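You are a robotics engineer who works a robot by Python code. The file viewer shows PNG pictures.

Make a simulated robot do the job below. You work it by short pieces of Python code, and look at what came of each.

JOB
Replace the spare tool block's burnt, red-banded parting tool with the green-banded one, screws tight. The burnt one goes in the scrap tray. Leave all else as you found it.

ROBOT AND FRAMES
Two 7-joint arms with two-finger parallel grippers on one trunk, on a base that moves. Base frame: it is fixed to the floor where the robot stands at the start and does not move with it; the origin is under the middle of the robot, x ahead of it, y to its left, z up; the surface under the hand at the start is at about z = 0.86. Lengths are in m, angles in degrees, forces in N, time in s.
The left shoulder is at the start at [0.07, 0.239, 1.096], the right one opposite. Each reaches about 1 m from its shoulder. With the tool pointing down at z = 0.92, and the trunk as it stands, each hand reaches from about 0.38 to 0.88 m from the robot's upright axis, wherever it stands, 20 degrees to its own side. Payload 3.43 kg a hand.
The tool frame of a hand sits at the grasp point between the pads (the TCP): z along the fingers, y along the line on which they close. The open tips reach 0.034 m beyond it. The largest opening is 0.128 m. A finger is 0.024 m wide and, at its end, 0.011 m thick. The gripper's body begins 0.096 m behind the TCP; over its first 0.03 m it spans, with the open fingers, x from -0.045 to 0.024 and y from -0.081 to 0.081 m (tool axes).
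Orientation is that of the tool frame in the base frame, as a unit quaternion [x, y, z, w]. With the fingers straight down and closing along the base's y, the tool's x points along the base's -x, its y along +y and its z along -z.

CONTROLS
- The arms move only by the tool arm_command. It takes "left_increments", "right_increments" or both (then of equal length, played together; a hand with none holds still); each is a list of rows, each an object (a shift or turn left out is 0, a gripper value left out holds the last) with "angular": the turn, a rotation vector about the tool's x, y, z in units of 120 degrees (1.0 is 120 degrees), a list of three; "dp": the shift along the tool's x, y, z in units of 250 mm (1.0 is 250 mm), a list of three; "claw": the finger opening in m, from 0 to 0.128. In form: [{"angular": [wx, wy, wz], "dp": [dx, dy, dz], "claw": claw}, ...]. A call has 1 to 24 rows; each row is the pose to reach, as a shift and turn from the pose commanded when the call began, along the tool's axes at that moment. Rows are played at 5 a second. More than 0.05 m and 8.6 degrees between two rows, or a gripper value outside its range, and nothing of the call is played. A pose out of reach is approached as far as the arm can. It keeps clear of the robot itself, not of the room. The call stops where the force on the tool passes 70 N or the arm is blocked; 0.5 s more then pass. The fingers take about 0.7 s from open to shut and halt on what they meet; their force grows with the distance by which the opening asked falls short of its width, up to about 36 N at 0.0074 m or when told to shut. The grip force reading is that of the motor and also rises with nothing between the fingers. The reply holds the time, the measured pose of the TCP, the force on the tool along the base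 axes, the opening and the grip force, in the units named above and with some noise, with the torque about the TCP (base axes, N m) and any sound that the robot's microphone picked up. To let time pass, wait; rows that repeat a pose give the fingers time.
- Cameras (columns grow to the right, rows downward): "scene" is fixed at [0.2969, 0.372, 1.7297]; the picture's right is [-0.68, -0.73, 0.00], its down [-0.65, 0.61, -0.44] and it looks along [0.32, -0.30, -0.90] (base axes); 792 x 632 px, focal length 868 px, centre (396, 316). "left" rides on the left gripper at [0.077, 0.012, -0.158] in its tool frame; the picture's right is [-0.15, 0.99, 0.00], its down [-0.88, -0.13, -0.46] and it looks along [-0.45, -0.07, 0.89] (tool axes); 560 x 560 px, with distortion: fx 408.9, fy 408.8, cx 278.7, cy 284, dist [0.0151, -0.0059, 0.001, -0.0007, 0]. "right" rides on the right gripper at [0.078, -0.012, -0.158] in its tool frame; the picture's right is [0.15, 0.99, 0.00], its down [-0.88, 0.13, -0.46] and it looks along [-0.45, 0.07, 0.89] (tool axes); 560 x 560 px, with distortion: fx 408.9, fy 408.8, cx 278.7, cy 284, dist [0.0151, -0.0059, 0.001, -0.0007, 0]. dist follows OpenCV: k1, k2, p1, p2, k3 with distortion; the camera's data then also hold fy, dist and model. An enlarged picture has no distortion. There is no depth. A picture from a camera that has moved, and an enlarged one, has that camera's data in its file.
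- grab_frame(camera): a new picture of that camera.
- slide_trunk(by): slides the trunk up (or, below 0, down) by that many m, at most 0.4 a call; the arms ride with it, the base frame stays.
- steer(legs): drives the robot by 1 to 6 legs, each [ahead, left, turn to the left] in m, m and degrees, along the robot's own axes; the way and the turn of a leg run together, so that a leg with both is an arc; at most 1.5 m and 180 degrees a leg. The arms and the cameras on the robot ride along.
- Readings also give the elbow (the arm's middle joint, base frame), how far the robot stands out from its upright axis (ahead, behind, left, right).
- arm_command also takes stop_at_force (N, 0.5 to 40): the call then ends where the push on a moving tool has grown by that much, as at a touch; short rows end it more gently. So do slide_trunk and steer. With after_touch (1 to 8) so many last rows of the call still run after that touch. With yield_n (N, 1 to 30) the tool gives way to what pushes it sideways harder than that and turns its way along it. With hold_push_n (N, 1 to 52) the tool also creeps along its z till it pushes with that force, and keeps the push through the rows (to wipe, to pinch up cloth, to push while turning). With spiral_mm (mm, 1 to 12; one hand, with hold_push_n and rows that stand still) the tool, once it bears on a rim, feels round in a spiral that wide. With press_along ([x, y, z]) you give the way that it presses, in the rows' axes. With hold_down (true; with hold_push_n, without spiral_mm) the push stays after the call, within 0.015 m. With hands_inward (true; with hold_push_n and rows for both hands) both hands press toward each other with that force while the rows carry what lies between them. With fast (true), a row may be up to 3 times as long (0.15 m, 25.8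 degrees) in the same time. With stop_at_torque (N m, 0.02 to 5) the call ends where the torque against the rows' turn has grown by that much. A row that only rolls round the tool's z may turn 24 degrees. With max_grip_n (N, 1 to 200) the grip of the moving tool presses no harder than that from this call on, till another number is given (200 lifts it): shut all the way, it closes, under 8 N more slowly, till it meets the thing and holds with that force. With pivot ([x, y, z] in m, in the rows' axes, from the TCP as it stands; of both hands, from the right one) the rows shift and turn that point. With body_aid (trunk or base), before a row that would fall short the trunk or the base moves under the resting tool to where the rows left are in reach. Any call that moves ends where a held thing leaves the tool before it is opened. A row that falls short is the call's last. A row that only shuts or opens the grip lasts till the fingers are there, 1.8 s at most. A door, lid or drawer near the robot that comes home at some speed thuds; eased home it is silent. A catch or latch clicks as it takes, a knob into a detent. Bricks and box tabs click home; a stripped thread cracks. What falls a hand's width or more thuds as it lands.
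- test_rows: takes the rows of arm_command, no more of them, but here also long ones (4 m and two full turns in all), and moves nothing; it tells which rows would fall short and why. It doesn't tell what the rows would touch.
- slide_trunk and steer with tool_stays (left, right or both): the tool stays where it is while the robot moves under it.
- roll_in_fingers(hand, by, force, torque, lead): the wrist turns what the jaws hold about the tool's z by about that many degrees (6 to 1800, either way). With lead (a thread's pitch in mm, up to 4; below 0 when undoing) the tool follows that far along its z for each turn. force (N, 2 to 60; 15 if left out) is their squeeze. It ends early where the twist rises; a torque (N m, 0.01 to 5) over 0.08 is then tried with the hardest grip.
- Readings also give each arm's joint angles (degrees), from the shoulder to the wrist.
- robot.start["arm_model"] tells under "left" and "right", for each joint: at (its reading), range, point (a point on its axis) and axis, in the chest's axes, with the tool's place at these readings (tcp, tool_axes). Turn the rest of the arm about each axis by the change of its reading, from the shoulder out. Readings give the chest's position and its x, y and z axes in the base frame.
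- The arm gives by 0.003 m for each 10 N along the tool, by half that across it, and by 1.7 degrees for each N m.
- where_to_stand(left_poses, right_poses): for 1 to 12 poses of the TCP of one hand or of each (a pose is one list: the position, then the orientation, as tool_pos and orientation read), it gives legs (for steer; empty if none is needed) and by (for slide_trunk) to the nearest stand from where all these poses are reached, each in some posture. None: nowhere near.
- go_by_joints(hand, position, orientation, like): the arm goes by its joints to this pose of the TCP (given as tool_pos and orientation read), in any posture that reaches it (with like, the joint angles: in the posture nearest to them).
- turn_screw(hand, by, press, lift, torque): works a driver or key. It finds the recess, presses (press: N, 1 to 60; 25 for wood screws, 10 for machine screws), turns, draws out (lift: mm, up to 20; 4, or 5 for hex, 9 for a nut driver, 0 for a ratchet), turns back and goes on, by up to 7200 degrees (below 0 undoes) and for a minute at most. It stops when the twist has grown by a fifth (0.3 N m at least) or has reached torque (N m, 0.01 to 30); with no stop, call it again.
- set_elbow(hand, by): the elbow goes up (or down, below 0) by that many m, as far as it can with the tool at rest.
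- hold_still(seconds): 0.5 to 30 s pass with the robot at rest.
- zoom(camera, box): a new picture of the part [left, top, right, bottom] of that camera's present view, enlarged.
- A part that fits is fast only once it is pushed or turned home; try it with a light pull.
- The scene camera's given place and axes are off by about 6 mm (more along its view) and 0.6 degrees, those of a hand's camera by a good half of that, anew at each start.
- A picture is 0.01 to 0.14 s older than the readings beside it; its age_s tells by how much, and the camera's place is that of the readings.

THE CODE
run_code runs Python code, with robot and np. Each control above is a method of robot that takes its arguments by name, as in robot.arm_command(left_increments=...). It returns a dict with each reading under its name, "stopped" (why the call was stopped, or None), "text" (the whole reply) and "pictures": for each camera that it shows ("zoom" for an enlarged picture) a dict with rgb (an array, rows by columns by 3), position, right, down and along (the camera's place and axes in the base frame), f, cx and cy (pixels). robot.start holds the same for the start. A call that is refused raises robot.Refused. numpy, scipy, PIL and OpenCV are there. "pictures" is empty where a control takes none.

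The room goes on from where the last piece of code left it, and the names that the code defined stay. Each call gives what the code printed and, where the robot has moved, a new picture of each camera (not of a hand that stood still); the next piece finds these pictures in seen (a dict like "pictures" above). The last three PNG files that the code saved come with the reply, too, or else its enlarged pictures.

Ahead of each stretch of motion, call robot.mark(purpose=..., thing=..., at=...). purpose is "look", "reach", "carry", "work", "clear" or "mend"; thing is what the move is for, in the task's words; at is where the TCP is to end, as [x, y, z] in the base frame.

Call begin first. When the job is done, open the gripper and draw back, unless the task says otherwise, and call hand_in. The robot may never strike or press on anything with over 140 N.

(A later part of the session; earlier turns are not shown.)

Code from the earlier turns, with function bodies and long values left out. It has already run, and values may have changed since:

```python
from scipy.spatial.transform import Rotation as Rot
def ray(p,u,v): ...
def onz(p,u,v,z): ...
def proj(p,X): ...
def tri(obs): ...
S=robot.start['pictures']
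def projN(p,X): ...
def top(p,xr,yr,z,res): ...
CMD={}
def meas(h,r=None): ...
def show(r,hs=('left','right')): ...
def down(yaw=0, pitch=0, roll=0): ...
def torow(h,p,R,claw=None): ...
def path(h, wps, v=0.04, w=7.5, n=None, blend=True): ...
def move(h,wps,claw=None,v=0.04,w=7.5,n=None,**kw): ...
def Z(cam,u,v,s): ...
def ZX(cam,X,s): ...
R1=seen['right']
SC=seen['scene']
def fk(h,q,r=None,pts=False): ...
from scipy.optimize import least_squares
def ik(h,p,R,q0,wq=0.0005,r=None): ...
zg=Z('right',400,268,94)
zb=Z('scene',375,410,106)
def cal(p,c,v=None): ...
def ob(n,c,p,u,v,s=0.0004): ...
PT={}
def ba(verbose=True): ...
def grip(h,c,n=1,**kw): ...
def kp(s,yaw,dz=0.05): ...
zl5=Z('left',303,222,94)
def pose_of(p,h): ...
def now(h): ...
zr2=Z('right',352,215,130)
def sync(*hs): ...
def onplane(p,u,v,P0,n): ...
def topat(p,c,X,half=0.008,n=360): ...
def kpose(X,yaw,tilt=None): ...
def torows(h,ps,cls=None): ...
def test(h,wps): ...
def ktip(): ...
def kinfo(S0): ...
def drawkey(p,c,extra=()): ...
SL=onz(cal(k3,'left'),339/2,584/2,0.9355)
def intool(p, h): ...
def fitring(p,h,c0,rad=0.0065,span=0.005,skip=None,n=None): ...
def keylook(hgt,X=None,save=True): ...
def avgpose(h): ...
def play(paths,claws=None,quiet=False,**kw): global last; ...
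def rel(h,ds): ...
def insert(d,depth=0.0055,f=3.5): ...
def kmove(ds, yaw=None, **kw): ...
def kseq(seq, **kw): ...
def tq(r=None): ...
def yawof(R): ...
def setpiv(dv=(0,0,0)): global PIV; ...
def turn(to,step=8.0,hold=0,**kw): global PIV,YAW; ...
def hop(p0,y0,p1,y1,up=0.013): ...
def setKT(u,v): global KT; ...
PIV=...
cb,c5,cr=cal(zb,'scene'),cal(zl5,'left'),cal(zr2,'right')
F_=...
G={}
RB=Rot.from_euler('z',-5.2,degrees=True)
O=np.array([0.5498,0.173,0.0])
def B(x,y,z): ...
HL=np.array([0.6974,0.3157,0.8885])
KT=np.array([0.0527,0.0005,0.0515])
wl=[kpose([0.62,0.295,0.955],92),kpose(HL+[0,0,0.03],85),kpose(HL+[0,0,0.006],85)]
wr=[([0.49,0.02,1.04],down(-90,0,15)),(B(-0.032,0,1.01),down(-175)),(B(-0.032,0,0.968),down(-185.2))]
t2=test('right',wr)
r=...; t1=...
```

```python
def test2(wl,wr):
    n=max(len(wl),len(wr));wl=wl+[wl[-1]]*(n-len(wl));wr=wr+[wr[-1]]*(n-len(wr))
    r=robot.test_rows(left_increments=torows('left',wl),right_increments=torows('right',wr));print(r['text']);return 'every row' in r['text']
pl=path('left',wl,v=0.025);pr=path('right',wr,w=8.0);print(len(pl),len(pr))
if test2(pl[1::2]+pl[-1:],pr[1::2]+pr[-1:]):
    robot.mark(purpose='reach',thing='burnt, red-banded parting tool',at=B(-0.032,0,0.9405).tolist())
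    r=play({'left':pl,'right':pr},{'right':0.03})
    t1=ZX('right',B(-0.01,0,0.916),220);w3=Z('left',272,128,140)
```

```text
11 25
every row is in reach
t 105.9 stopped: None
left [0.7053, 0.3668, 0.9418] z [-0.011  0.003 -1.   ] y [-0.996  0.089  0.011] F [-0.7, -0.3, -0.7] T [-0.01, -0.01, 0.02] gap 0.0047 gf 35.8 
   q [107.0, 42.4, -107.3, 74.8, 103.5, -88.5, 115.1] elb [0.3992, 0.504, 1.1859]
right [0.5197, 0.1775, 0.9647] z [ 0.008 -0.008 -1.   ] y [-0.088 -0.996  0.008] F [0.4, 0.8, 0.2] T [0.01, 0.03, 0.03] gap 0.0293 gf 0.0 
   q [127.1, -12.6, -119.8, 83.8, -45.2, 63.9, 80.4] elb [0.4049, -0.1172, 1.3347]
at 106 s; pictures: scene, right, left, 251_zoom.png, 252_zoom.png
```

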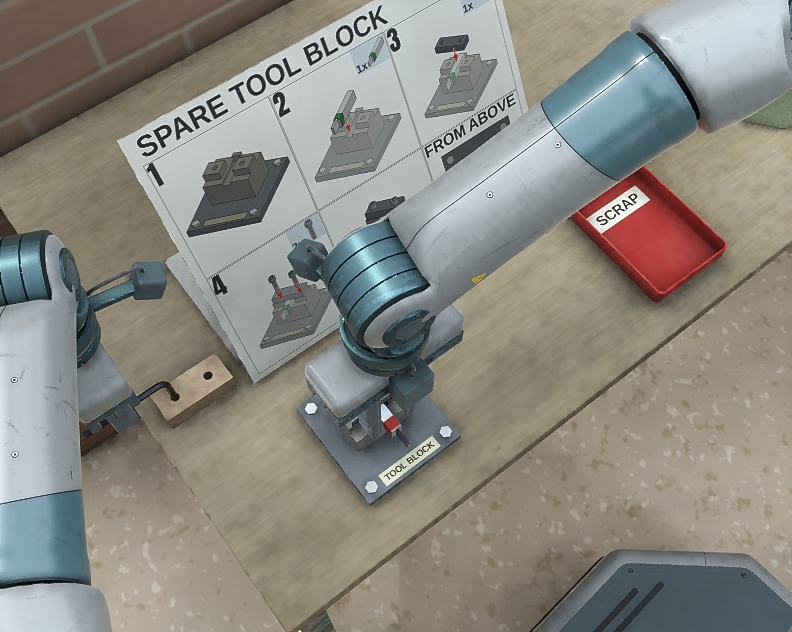

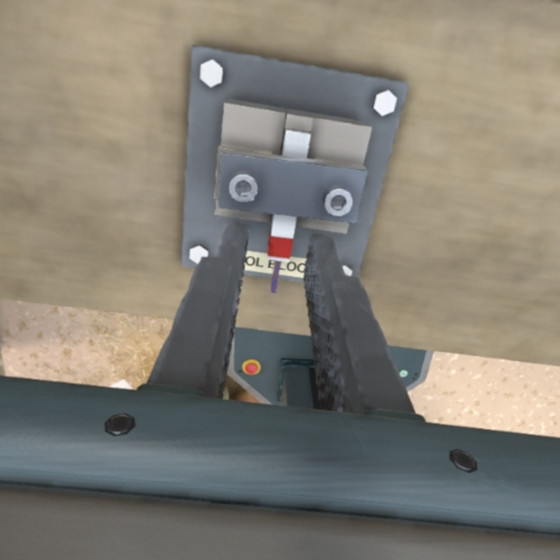

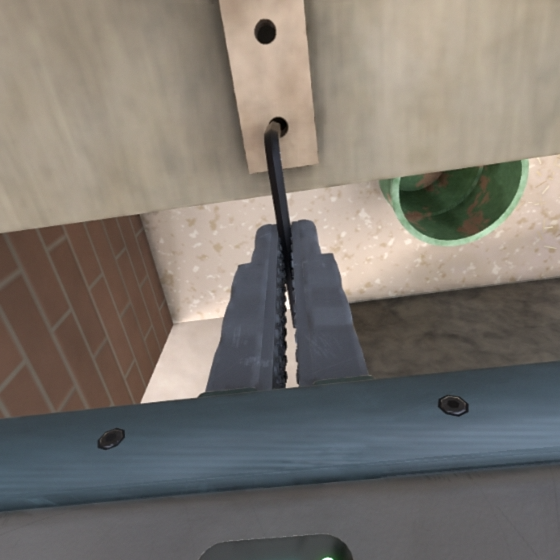

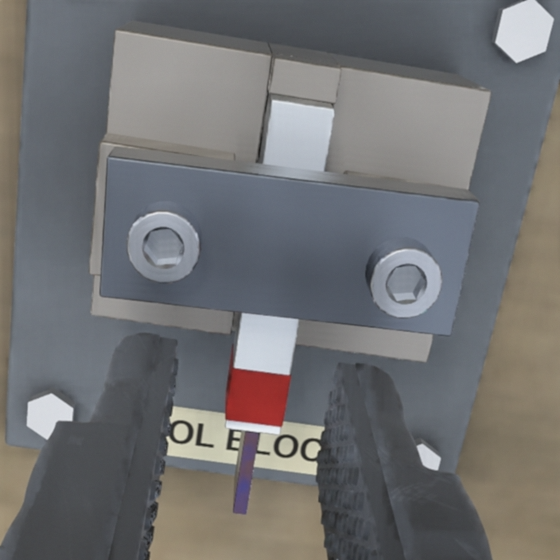

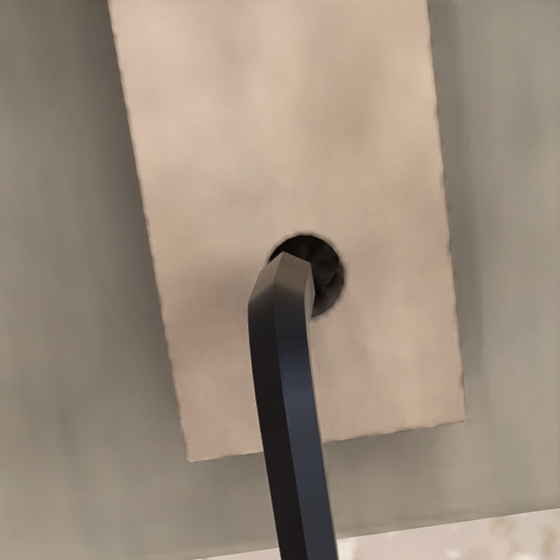

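```python
for n in('boltFL','boltFR','boltBL','boltBR','screwL','screwR'): print(n,RB.inv().apply(PT[n]-O))
MP=dict(hL=B(0,0.022,0.937),hR=B(0,-0.022,0.937),FL=B(-0.0635,0.0484,0.875),FR=B(-0.0635,-0.0484,0.875),BL=B(0.0423,0.0484,0.875),BR=B(0.0423,-0.0484,0.875))
def locate(h,obs,prior=None):
    P0,R0=prior or avgpose(h)
    def f(x):
        R=R0*Rot.from_rotvec(x[3:]);P=P0+x[:3];o=list(x[:3]/0.002)+list(x[3:]/np.radians(0.2))
        for p,X,u,v in obs:
            q=intool(p,h);Xt=R.inv().apply(X-P);o+=list((proj(q,Xt)-[u,v])*((Xt-q['position'])@q['along'])/q['f']/0.0003)
        return o
    s=least_squares(f,np.zeros(6),x_scale=0.001);P=P0+s.x[:3];R=R0*Rot.from_rotvec(s.x[3:])
    print('hand in block frame mm',(RB.inv().apply(P-O)*1000).round(1),'yaw',round(yawof(R),2),'lean',np.degrees(R.apply([0,0,1])[:2]).round(2),'res',(s.fun[6:]*0.3).round(1))
    return P,R
sr=seen['right']
P,R=locate('right',[(t1,MP['hL'],163,246),(t1,MP['hR'],406,283),(t1,MP['BR'],523.5,31),(t1,MP['FL'],50,416),(sr,MP['BL'],211,73)])
q=intool(t1,'right');zt=R.inv().apply(B(-0.02,0,0.916)-P)[2]
for uv in[(272,99),(333,108),(226,427),(280,433)]: print(onplane(q,*uv,np.array([0,0,zt]),np.array([0,0,1.])))
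print(onplane(intool(w3,'left'),305,276,KT+[0,0,0.004],np.array([0,0,1.]))-KT)
```

```text
boltFL [-0.063   0.0484  0.8745]
boltFR [-0.0628 -0.0477  0.8739]
boltBL [0.0431 0.0485 0.8752]
boltBR [ 0.0431 -0.048   0.8757]
screwL [-0.0003  0.0222  0.9358]
screwR [-0.0001 -0.0219  0.9355]
hand in block frame mm [-30.4   2.4 966.4] yaw 175.02 lean [ 0.32 -0.52] res [ 0.1 -0.1 -0.1 -0.4  0.5  0.1 -0.2 -0.  -0.3  0.4]
[ 0.0549 -0.0037  0.0505]
[0.055  0.0078 0.0505]
[-0.0122 -0.0032  0.0505]
[-0.012   0.0085  0.0505]
[0.0003 0.0019 0.004 ]
at 106 s; pictures: none, as the robot has not moved
```

```python
CMD['right']=(P,R);RI=down(-185.2)
r=move('right',[(B(-0.032,-0.0003,0.955),RI),(B(-0.032,-0.0003,0.9408),RI)],v=0.008)
r=play({'right':[CMD['right']]*2},{'right':[0.018,0.0]},max_grip_n=200)
t2=Z('right',290,205,240)
```

```text
t 107.3 stopped: None
right [0.5158, 0.1748, 0.9412] z [-0.    -0.004 -1.   ] y [-0.088 -0.996  0.004] F [-0.1, 0.3, 0.7] T [0.01, 0.01, -0.03] gap 0.0293 gf 0.0 
   q [125.6, -12.6, -121.0, 85.4, -46.4, 61.3, 81.4] elb [0.4174, -0.119, 1.3253]
t 108.4 stopped: None
right [0.5159, 0.1749, 0.9408] z [ 0.002 -0.    -1.   ] y [-0.096 -0.995 -0.   ] F [0.1, 0.6, 0.0] T [0.03, 0.07, 0.01] gap 0.011 gf 36.0 
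   q [125.6, -12.5, -121.1, 85.7, -46.5, 60.8, 81.8] elb [0.4133, -0.1201, 1.3234]
at 108 s; pictures: scene, right, 257_zoom.png
```

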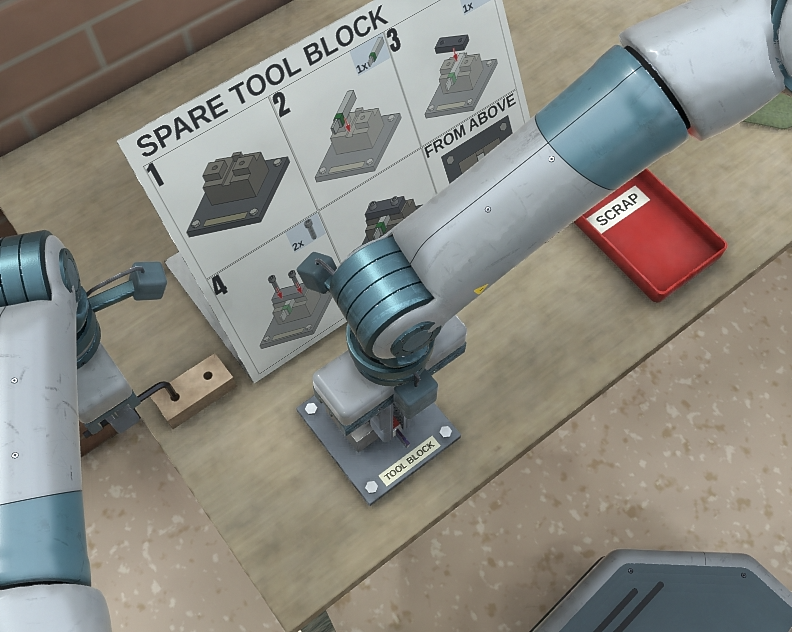

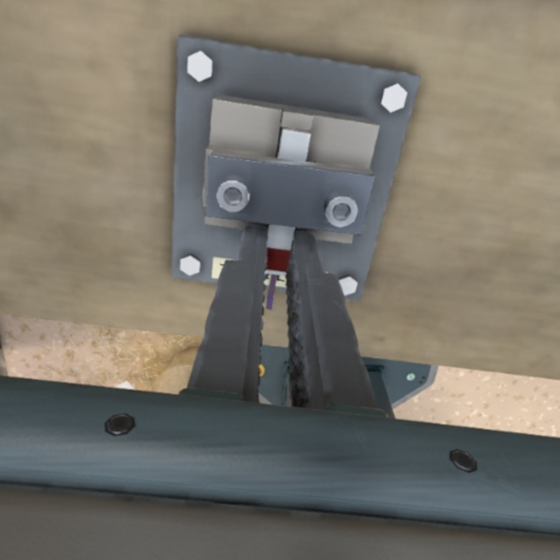

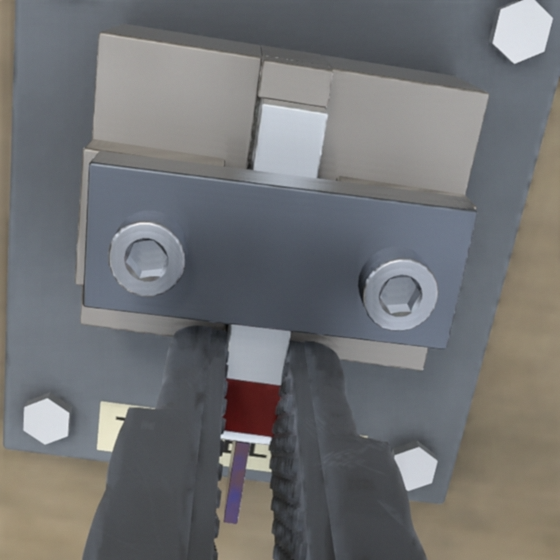

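```python
sr=seen['right']
PSEAT=locate('right',[(t2,MP['hL'],147,259),(t2,MP['hR'],400,295),(t2,MP['BR'],522,32),(t2,MP['FL'],46,421),(sr,MP['BL'],200,67)])
p,R=CMD['right'];tp=p+RB.apply([-0.047,0,0])
robot.mark(purpose='work',thing='burnt, red-banded parting tool',at=tp.tolist())
r=move('right',[(tp,R)],v=0.004,stop_at_force=10)
t3=Z('right',290,150,240)
```

```text
hand in block frame mm [-32.6  -0.1 942.9] yaw 174.59 lean [0.   0.07] res [ 0.1 -0.2  0.  -0.2  0.3  0.2 -0.  -0.  -0.4  0.2]
t 111.5 stopped: None
right [0.4684, 0.1804, 0.942] z [ 0.004  0.002 -1.   ] y [-0.096 -0.995 -0.002] F [0.6, 0.2, 0.3] T [0.04, -0.1, 0.05] gap 0.011 gf 35.8 
   q [129.1, -13.2, -119.6, 93.1, -46.5, 56.9, 87.9] elb [0.3979, -0.1128, 1.3453]
at 111 s; pictures: scene, right, 261_zoom.png
```

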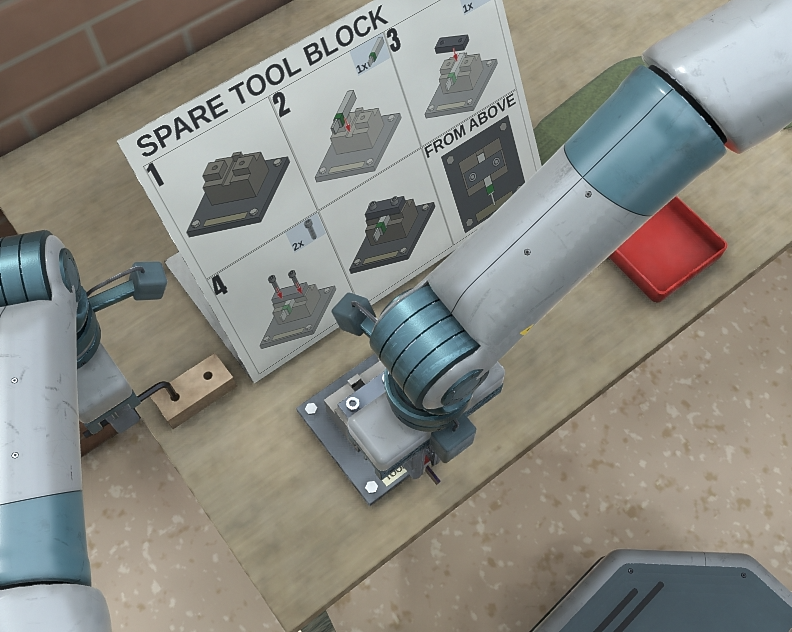

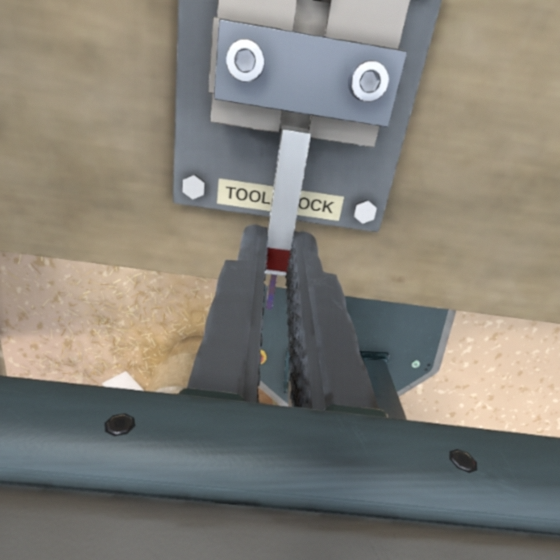

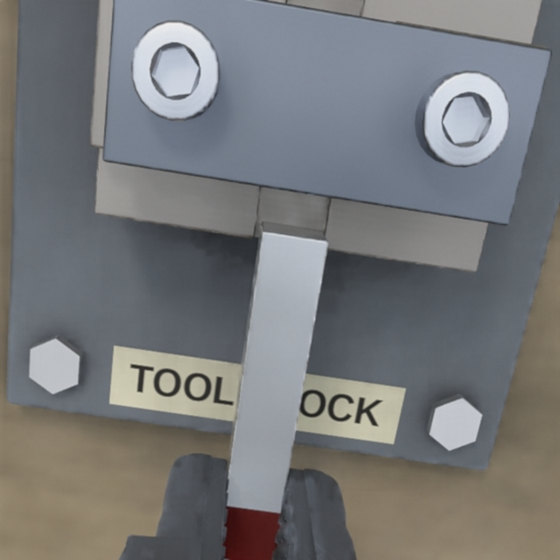

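```python
cs=cal(SC,'scene');c1=cal(R1,'right')
TC=np.array([tri([(cs,*a),(c1,*b_)])[0] for a,b_ in(((571,212),(452,241)),((638,163),(358,218)),((727,245),(412,71)),((657,297),(518,101)))]);print(TC,TC.mean(0))
RT=down(-140);tc=TC.mean(0)-RT.apply([0.011,0,0])
p,R=CMD['right']
wr=[(p+RB.apply([-0.006,0,0.02]),R),([0.47,0.10,0.975],down(-178)),([tc[0],tc[1]+0.03,0.975],RT),([tc[0],tc[1],0.94],RT),([tc[0],tc[1],0.915],RT)]
if 'every row' in test('right',wr)['text']:
    robot.mark(purpose='carry',thing='burnt parting tool to the scrap tray',at=[tc[0],tc[1],0.905])
    r=move('right',wr,v=0.03)
    r=move('right',[([tc[0],tc[1],0.899],RT)],v=0.002,stop_at_force=3)
    z=ZX('scene',[tc[0],tc[1],0.87],150)
```

```text
[[ 0.5746 -0.1646  0.8787]
 [ 0.5646 -0.2745  0.8816]
 [ 0.4208 -0.2591  0.8829]
 [ 0.4315 -0.1507  0.8784]] [ 0.4979 -0.2123  0.8804]
every row is in reach
t 115.9 stopped: None
right [0.486, -0.2208, 0.9141] z [ 0.002  0.005 -1.   ] y [ 0.638 -0.77  -0.002] F [0.6, -0.4, -0.8] T [-0.02, 0.0, 0.01] gap 0.011 gf 36.0 
   q [123.4, 43.7, -123.3, 125.8, -75.3, 69.3, 32.8] elb [0.355, -0.5174, 1.2608]
t 118.0 stopped: stopped in row 8 (right hand): the force on the tool changed by as much as was asked; the commanded pose now lies on the row's line, as far along as the tool got
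right [0.4862, -0.2209, 0.9059] z [ 0.002  0.005 -1.   ] y [ 0.638 -0.77  -0.002] F [0.1, 0.5, 0.0] T [-0.05, 0.05, 0.0] gap 0.011 gf 35.8 
   q [122.4, 43.7, -123.6, 125.8, -76.5, 68.8, 33.1] elb [0.3556, -0.515, 1.2569]
at 118 s; pictures: scene, right, 268_zoom.png
```

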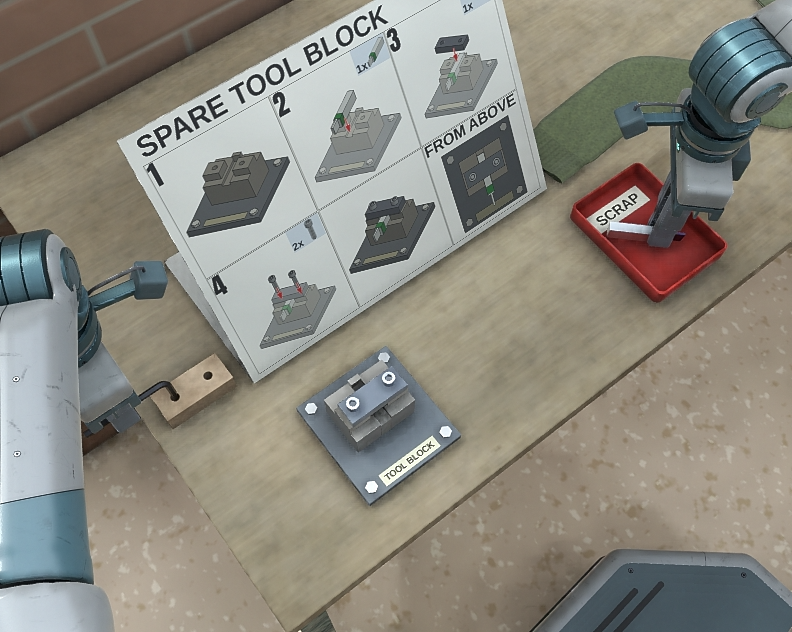

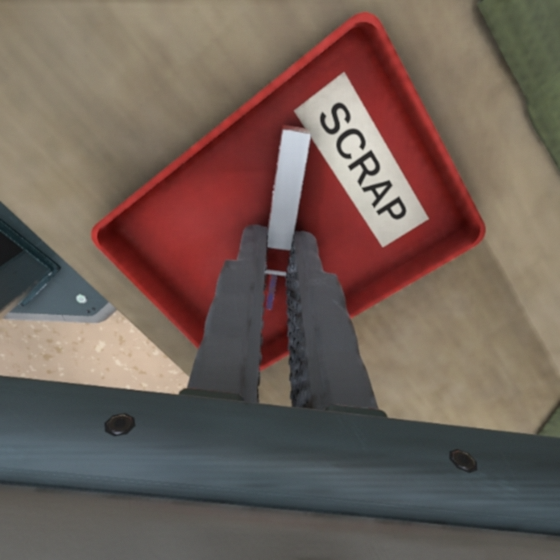

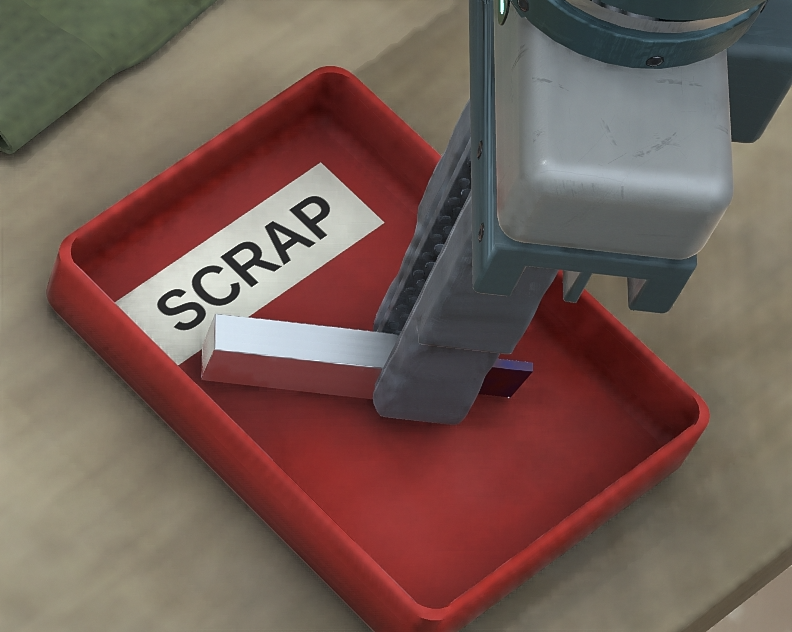

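```python
p,R=CMD['right']
robot.mark(purpose='clear',thing='burnt parting tool',at=[0.50,-0.27,1.02])
r=play({'right':[(p,R)]+path('right',[(p+[0,0,0.05],R),([0.50,-0.27,1.02],down(-110))],v=0.025)},{'right':0.036})
cg=cal(zg,'right')
gp=[onz(cg,*uv,0.876) for uv in((185,327),(194,366),(470,162),(478,203))];print(gp)
gf=(gp[0]+gp[1])/2;gr=(gp[2]+gp[3])/2;gd=(gf-gr)/np.linalg.norm(gf-gr);print(gf,gr,np.linalg.norm(gf-gr),np.degrees(np.arctan2(gd[1],gd[0])))
sBL=onz(cs,254,383,0.86);sBR=onz(cs,547,187,0.86);sy_=(sBL-sBR)/np.linalg.norm(sBL-sBR)
sTL=onplane(cs,118,141,sBL,sy_);sTR=sTL+sBR-sBL;print(sBL,sBR,sTL,sTR)
GP=gf-gd*0.009;GY=np.degrees(np.arctan2(gd[1],gd[0]))
print(robot.where_to_stand(right_poses=[[GP[0],GP[1],0.901]+down(GY).as_quat().tolist(),[GP[0],GP[1],0.95]+down(GY).as_quat().tolist()])['text'])
for zz in(0.2,0.3,0.4): print(zz,onz(cs,612,550,zz),onz(cs,748,556,zz),onz(cal(S['left'],'left'),170,22,zz),onz(cal(S['left'],'left'),55,32,zz))
z=robot.zoom(camera='scene',box=[500,480,792,632]);z=Z('scene',375,410,106)
```

```text
t 120.4 stopped: None
right [0.4966, -0.2722, 1.021] z [ 0.002  0.004 -1.   ] y [ 0.938 -0.345  0.001] F [1.3, 0.0, -0.2] T [-0.02, -0.03, 0.02] gap 0.0361 gf 0.0 
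   q [129.8, 50.9, -114.8, 118.8, -65.7, 85.0, -8.4] elb [0.3032, -0.5503, 1.2715]
[array([ 0.9184, -0.127 ,  0.876 ]), array([ 0.9282, -0.121 ,  0.876 ]), array([ 0.8805, -0.073 ,  0.876 ]), array([ 0.8901, -0.0662,  0.876 ])]
[ 0.9233 -0.124   0.876 ] [ 0.8853 -0.0696  0.876 ] 0.06639833449517346 -55.10764917378955
[0.6667 0.2407 0.86  ] [ 0.6253 -0.1823  0.86  ] [0.8086 0.2268 1.1313] [ 0.7671 -0.1962  1.1313]
legs: [[0.225, 0.0, 0.0], [0.0, 0.0, 15.0]]
by: 0.0
0.2 [ 0.2762 -0.12    0.2   ] [ 0.1087 -0.285   0.2   ] [0.2957 0.1434 0.2   ] [ 0.2788 -0.118   0.2   ]
0.3 [ 0.2776 -0.0878  0.3   ] [ 0.121 -0.242  0.3  ] [0.3082 0.1647 0.3   ] [ 0.2929 -0.0725  0.3   ]
0.4 [ 0.279  -0.0555  0.4   ] [ 0.1333 -0.1989  0.4   ] [0.3208 0.1861 0.4   ] [ 0.307 -0.027  0.4  ]
at 120 s; pictures: scene, right, 272_zoom.png, 273_zoom.png
```

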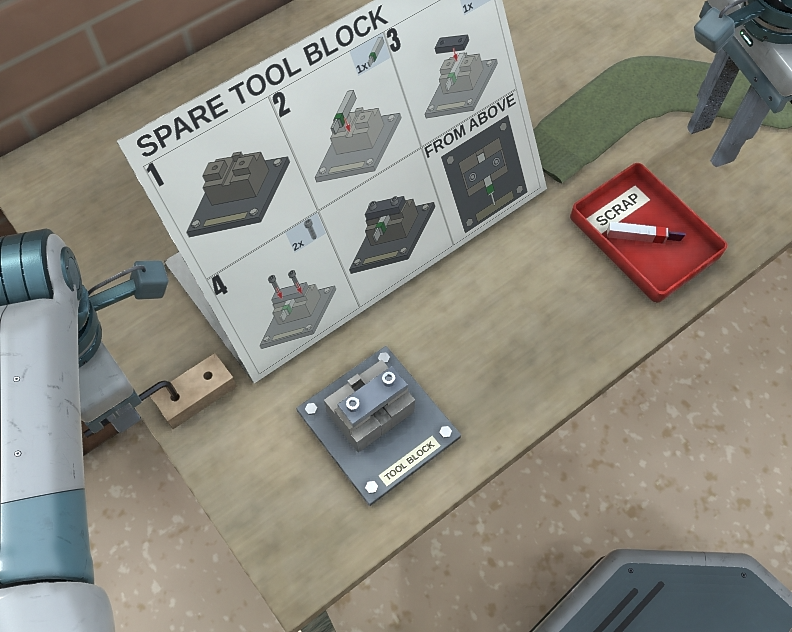

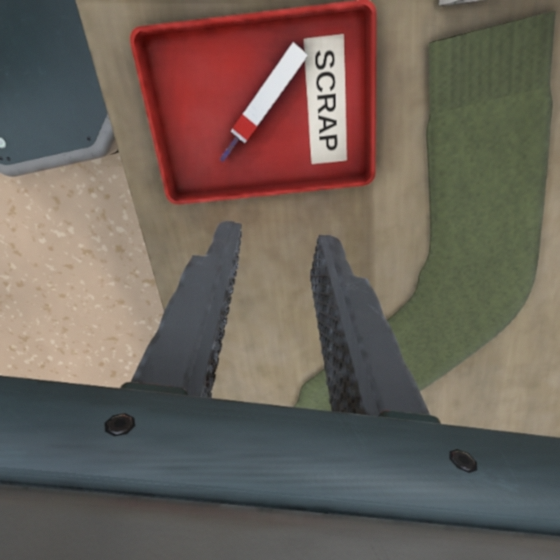

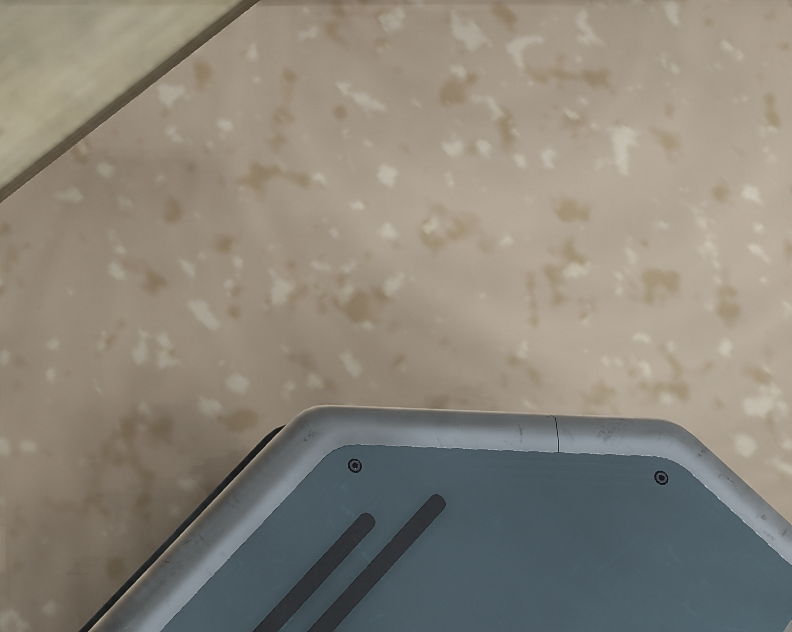

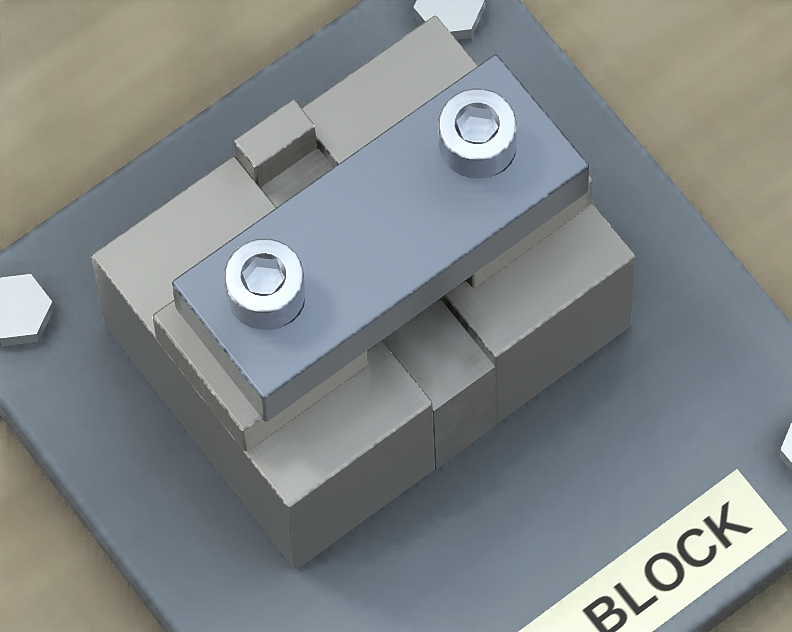

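```python
robot.mark(purpose='carry',thing='hex key to the wooden stand',at=(CMD['left'][0]-[0,0,0.026]).tolist())
r=kseq([(0.3,1.9,0.5,0),(0.3,1.9,2,0)]+[(0.3,1.9,z,0) for z in np.arange(4,29,2.0)],stop_at_force=3)
kinfo(HL)
w3=Z('left',272,128,140);z=ZX('scene',HL+[0,0.01,0],106)
```

```text
t 123.8 stopped: None
left [0.7023, 0.3658, 0.9153] z [-0.01   0.005 -1.   ] y [-0.996  0.089  0.01 ] F [0.2, 0.5, 0.1] T [0.02, -0.02, -0.04] gap 0.0046 gf 35.6 
   q [104.7, 43.0, -107.2, 75.9, 102.1, -86.4, 115.8] elb [0.3956, 0.5096, 1.1713]
tip-screw mm [ -0.19  -3.73 -24.82] yaw 84.85 lean [-0.62  0.26]
at 124 s; pictures: scene, left, 277_zoom.png, 279_zoom.png
```

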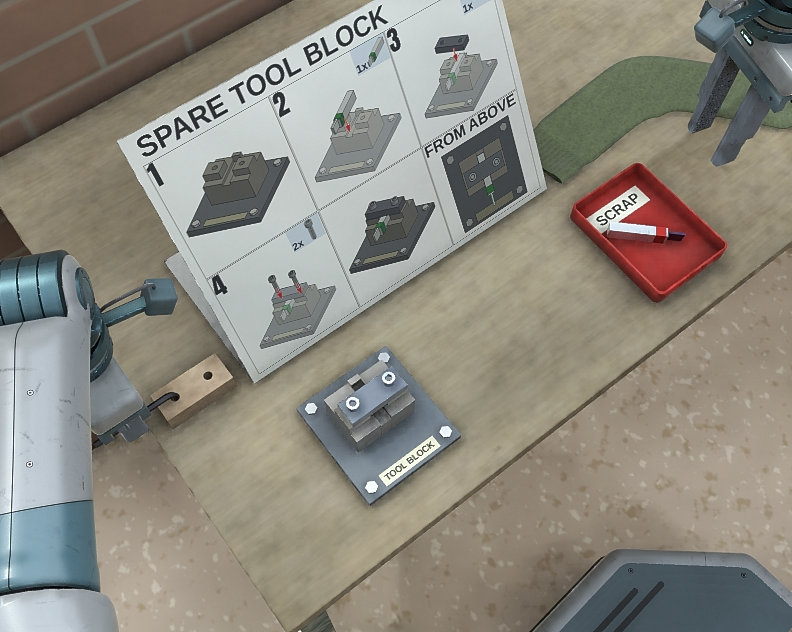

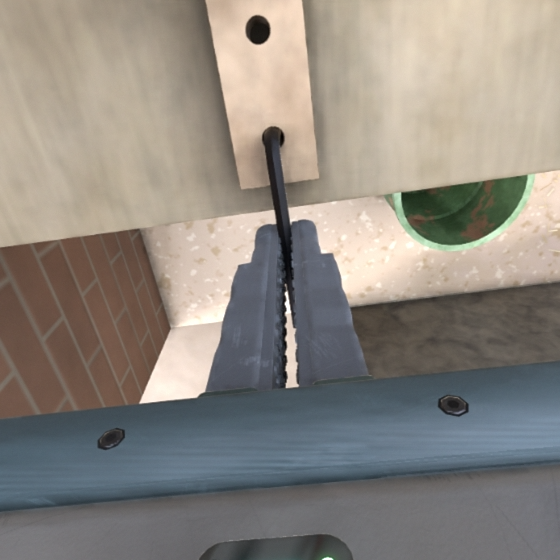

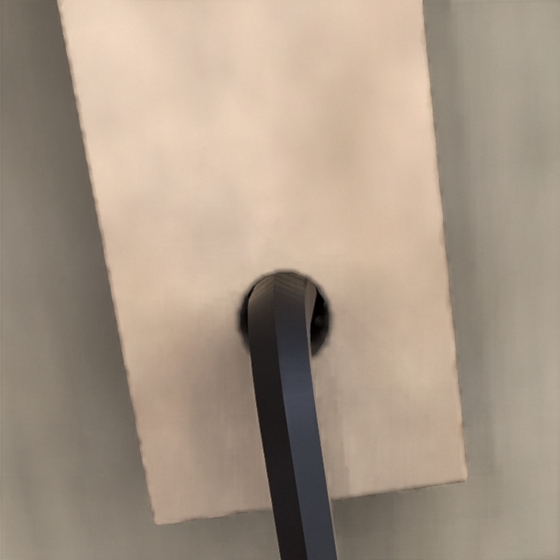

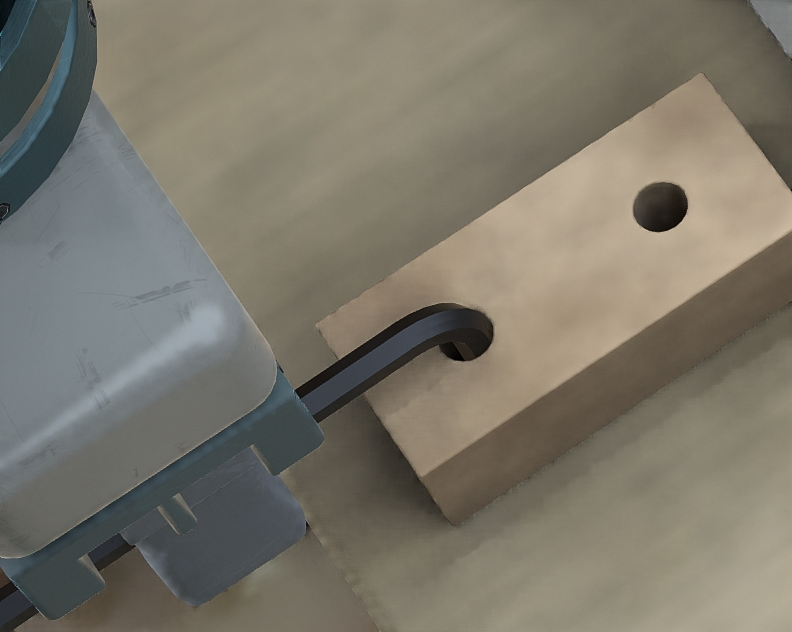

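```python
r=kseq([(-0.5,0.3,z,0) for z in(1,2,3,3.5)],stop_at_force=2.5)
PARK=CMD['left']
robot.mark(purpose='clear',thing='hex key',at=[0.52,0.36,1.03])
r=play({'left':[CMD['left']]},{'left':0.024})
w3=Z('left',280,220,260);z=ZX('scene',HL+[0,0.03,0],106)
```

```text
t 124.8 stopped: None
left [0.7014, 0.3661, 0.9115] z [-0.008  0.    -1.   ] y [-0.996  0.089  0.008] F [0.0, 1.2, 1.5] T [-0.06, -0.04, 0.05] gap 0.0046 gf 35.9 
   q [104.4, 43.4, -107.2, 76.5, 102.0, -85.9, 116.0] elb [0.3946, 0.509, 1.1692]
t 125.3 stopped: None
left [0.7018, 0.3639, 0.9095] z [-0.01   0.002 -1.   ] y [-0.996  0.088  0.01 ] F [-0.2, -1.2, 0.0] T [0.0, 0.0, 0.03] gap 0.0236 gf 0.2 
   q [104.3, 43.3, -107.2, 76.3, 102.0, -85.9, 116.0] elb [0.3956, 0.5073, 1.1687]
at 125 s; pictures: scene, left, 283_zoom.png, 285_zoom.png
```

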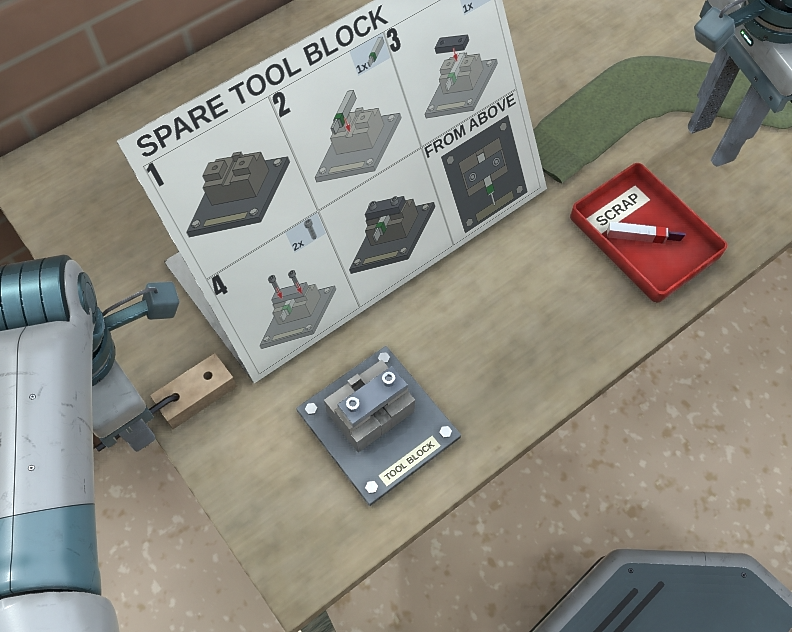

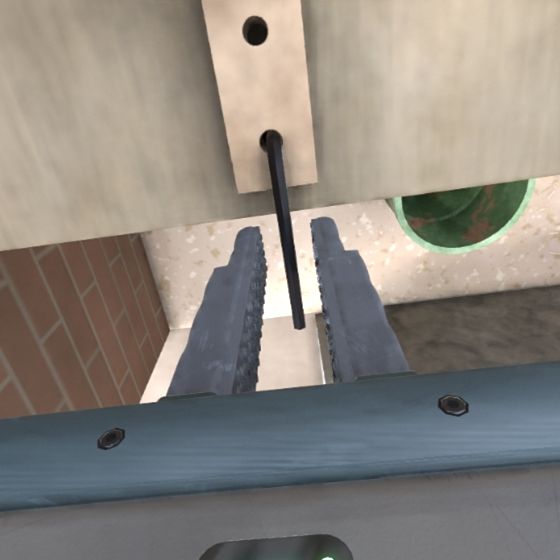

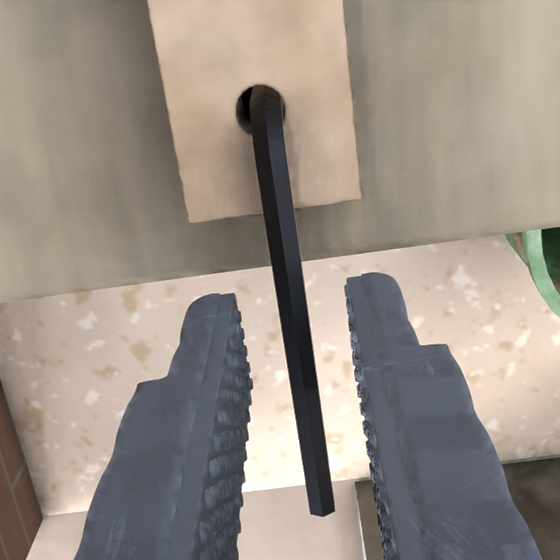

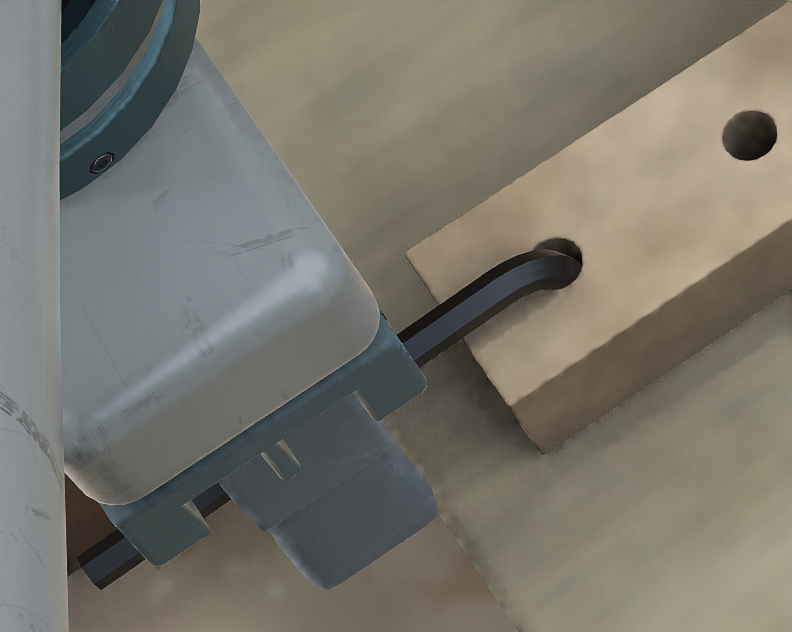

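```python
RBAR=RB*Rot.from_euler('x',-62,degrees=True)*down(90)
BARG=B(0,0.016,0.9165)-RBAR.apply([-0.012,0,0.034]);print(BARG)
p,R=CMD['left']
wl=[(p+[0,0,0.045],R),([0.64,0.37,1.01],R*Rot.from_rotvec((R.inv()*RBAR).as_rotvec()*0.3)),([0.52,0.35,1.03],RBAR)]
test('left',wl+[(BARG,RBAR)])
wr=[([0.45,-0.40,1.03],down(-85))]
pl=path('left',wl,v=0.025,w=6);pr=path('right',wr,n=len(pl))
if test2(pl,pr):
    r=play({'left':pl,'right':pr},{'left':[0.024]*3+[0.044]*(len(pl)-3)})
```

```text
[0.5535 0.2132 0.9431]
every row is in reach
every row is in reach
t 129.0 stopped: None
left [0.5244, 0.3494, 1.0302] z [-0.091 -0.877 -0.471] y [-0.995  0.095  0.016] F [-0.9, -0.5, 0.1] T [0.01, -0.01, 0.01] gap 0.0436 gf 0.2 
   q [97.1, 74.4, -91.6, 95.1, 152.3, -79.2, 102.5] elb [0.218, 0.643, 1.1146]
right [0.4477, -0.4032, 1.0277] z [-0.002  0.004 -1.   ] y [ 0.997  0.083 -0.001] F [-0.3, 0.3, -0.4] T [0.01, -0.02, -0.01] gap 0.0361 gf 0.1 
   q [134.7, 70.3, -114.8, 120.6, -68.6, 97.8, -46.1] elb [0.2019, -0.6323, 1.2095]
at 129 s; pictures: scene, right, left
```

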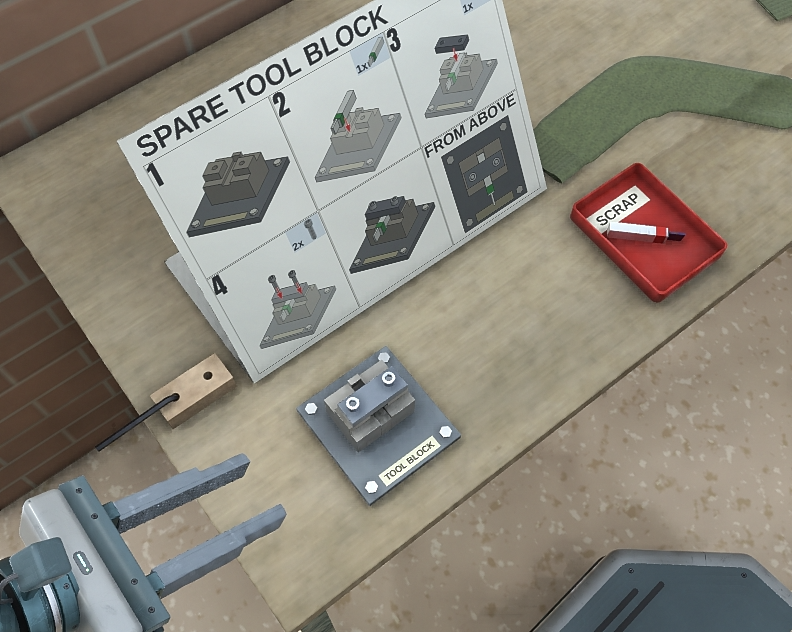

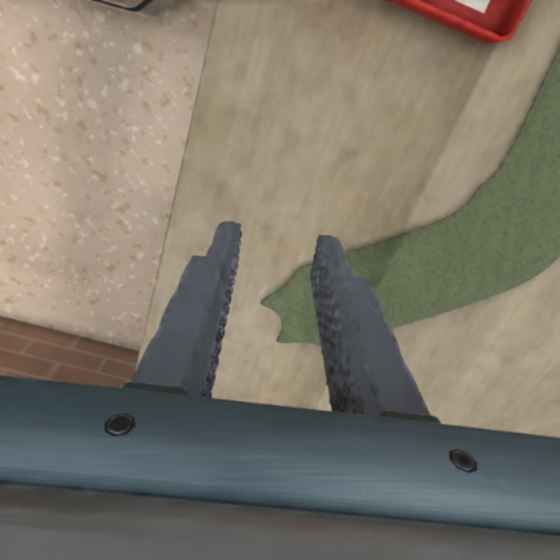

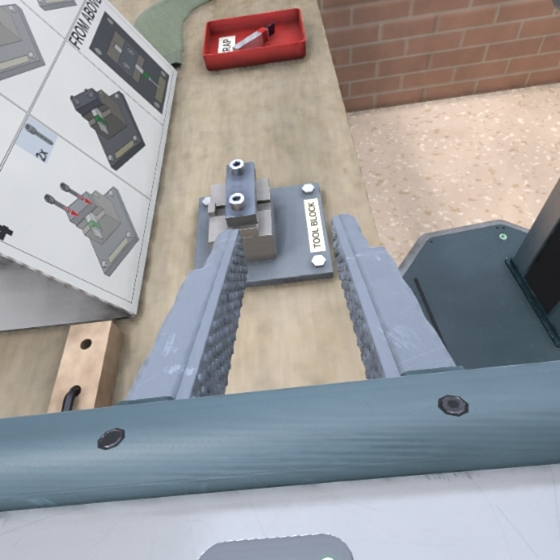

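```python
zbar=Z('left',240,200,94)
SG=np.array([sBL+(sBR-sBL)*a+(sTL-sBL)*b_ for a in np.linspace(0,1,43) for b_ in np.linspace(0,1,31)])
def segd(a,b_):
    t=np.clip((SG-a)@(b_-a)/((b_-a)@(b_-a)),0,1);return np.linalg.norm(SG-(a+t[:,None]*(b_-a)),axis=1).min()
def clear(h,q,rr=None):
    p,R,P=fk(h,q,rr,True);T=lambda x:p+R.apply(x)
    return dict(upper=round(segd(P[1],P[3]),3),fore=round(min(segd(P[3],P[5]),segd(P[4],P[5])),3),wrist=round(segd(P[5],p),3),cam=round(segd(T([0.078,-0.012,-0.158]),T([0.095,-0.012,-0.19])),3),body=round(min(segd(T([x,-0.081,z]),T([x,0.081,z])) for x in(0.024,-0.045) for z in(-0.096,-0.15)),3))
GP=gf-gd*0.004
for bx,by,th in((0.17,-0.29,25),(0.17,-0.22,22),(0.19,-0.25,22)):
    rr={'chest position':[bx+0.004,by,1.096],'chest axes':Rot.from_euler('z',th,degrees=True).as_matrix().T.tolist()}
    q=np.array([110,35,-112,70,-68,90,-70.]);print(bx,by,th)
    for X in([0.90,-0.33,0.98],[GP[0],GP[1],0.95],[GP[0],GP[1],0.90]):
        q,e=ik('right',np.array(X),down(GY),q,r=rr);print(q.round(),round(e,3),clear('right',q,rr))
```

```text
0.17 -0.29 25
[ 116.   46. -113.   89.  -72.   87.  -61.] 0.0 {'upper': np.float64(0.416), 'fore': np.float64(0.207), 'wrist': np.float64(0.189), 'cam': np.float64(0.101), 'body': np.float64(0.162)}
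[ 106.   19. -110.   61.  -70.   85.  -61.] 0.0 {'upper': np.float64(0.226), 'fore': np.float64(0.111), 'wrist': np.float64(0.146), 'cam': np.float64(0.076), 'body': np.float64(0.076)}
[ 103.   19. -111.   63.  -72.   81.  -60.] 0.0 {'upper': np.float64(0.22), 'fore': np.float64(0.097), 'wrist': np.float64(0.146), 'cam': np.float64(0.086), 'body': np.float64(0.099)}
0.17 -0.22 22
[ 116.   50. -113.   89.  -73.   88.  -67.] 0.0 {'upper': np.float64(0.395), 'fore': np.float64(0.207), 'wrist': np.float64(0.189), 'cam': np.float64(0.101), 'body': np.float64(0.162)}
[ 107.   24. -110.   68.  -71.   85.  -62.] 0.0 {'upper': np.float64(0.224), 'fore': np.float64(0.11), 'wrist': np.float64(0.146), 'cam': np.float64(0.076), 'body': np.float64(0.076)}
[ 104.   24. -111.   70.  -73.   81.  -61.] 0.0 {'upper': np.float64(0.217), 'fore': np.float64(0.095), 'wrist': np.float64(0.146), 'cam': np.float64(0.086), 'body': np.float64(0.099)}
0.19 -0.25 22
[ 116.   48. -112.   93.  -73.   87.  -62.] 0.0 {'upper': np.float64(0.404), 'fore': np.float64(0.207), 'wrist': np.float64(0.189), 'cam': np.float64(0.101), 'body': np.float64(0.162)}
[ 107.   21. -109.   69.  -70.   84.  -58.] 0.0 {'upper': np.float64(0.234), 'fore': np.float64(0.118), 'wrist': np.float64(0.146), 'cam': np.float64(0.076), 'body': np.float64(0.076)}
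[ 104.   21. -111.   71.  -72.   80.  -57.] 0.0 {'upper': np.float64(0.227), 'fore': np.float64(0.104), 'wrist': np.float64(0.146), 'cam': np.float64(0.086), 'body': np.float64(0.099)}
at 129 s; pictures: 291_zoom.png
```

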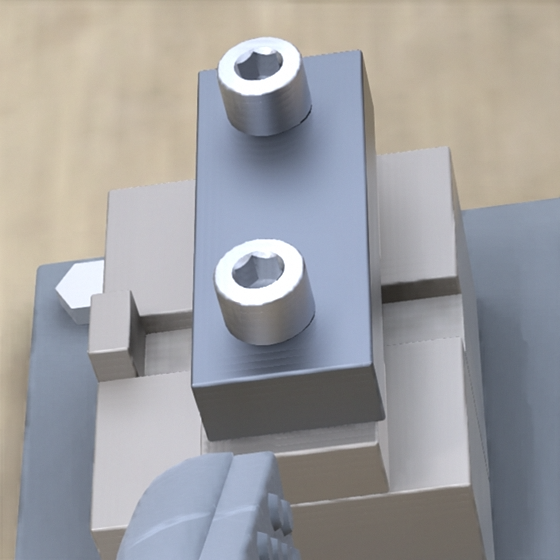

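```python
robot.mark(purpose='reach',thing='green-banded parting tool',at=[GP[0],GP[1],0.901])
r=robot.steer(legs=[[0.123,-0.294,24]]);last=r;show(r);print(r['robot x, y, heading'],r['chest position'],r['text'][-200:])
for h in('left','right'): CMD[h]=avgpose(h)
RG=down(GY)
wr=[([0.92,-0.30,0.98],RG),([GP[0]+0.012,GP[1]-0.06,0.955],RG)]
if not r['stopped'] and 'every row' in test('right',wr+[([GP[0],GP[1],0.93],RG),([GP[0],GP[1],0.90],RG)])['text']:
    r=move('right',wr,v=0.03);print(clear('right',r['right_joint angles']))
    g1=ZX('right',(gf+gr)/2,200)
```

```text
t 131.5 stopped: None
left [0.5156, 0.2765, 1.0287] z [ 0.276 -0.836 -0.474] y [-0.947 -0.321  0.015] F [0.2, 0.0, 0.3] T [0.01, 0.0, 0.01] gap 0.0436 gf 0.1 
   q [97.0, 74.5, -91.6, 95.2, 152.3, -79.2, 102.5] elb [0.1178, 0.4204, 1.1136]
right [0.7514, -0.4406, 1.0267] z [-0.002  0.001 -1.   ] y [ 0.877  0.48  -0.001] F [-0.6, -0.2, -0.3] T [-0.01, 0.01, 0.05] gap 0.0361 gf 0.1 
   q [134.7, 70.3, -114.8, 120.8, -68.7, 97.8, -46.0] elb [0.6182, -0.7517, 1.2075]
[0.1771, -0.2516, 23.9] [0.1825, -0.2521, 1.0955] ading: [0.1771, -0.2516, 23.9]
stands out: [0.601, 0.299, 0.711, 0.713]
chest position: [0.1825, -0.2521, 1.0955]
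chest axes: [[0.914, 0.4058, -0.0032], [-0.4058, 0.914, 0.0002], [0.003, 0.0011, 1.0]]
every row is in reach
t 135.4 stopped: None
right [0.9306, -0.18, 0.9539] z [ 0.003 -0.004 -1.   ] y [0.821 0.571 0.   ] F [-1.3, -0.9, 0.0] T [0.01, -0.02, 0.02] gap 0.0361 gf 0.1 
   q [110.8, 30.1, -113.3, 74.6, -69.6, 83.2, -61.2] elb [0.748, -0.471, 1.2196]
{'upper': np.float64(0.286), 'fore': np.float64(0.146), 'wrist': np.float64(0.159), 'cam': np.float64(0.089), 'body': np.float64(0.086)}
Traceback (most recent call last):
  File "code69", line 8, in <module>
    g1=ZX('right',(gf+gr)/2,200)
  File "code6", line 70, in ZX
    p=robot.grab_frame(camera=cam)['pictures'][cam]; u,v=proj(p,X); return Z(cam,u,v,s)
                                                                           ~^^^^^^^^^^^
  File "code6", line 68, in Z
    return robot.zoom(camera=cam,box=[int(round(u-sx/2)),int(round(v-s/2)),int(round(u+sx/2)),int(round(v+s/2))])['pictures']['zoom']
           ~~~~~~~~~~^^^^^^^^^^^^^^^^^^^^^^^^^^^^^^^^^^^^^^^^^^^^^^^^^^^^^^^^^^^^^^^^^^^^^^^^^^^^^^^^^^^^^^^^^^^^
Refused: -26 is not a number from 0 to 560
at 135 s; pictures: scene, right, left
```

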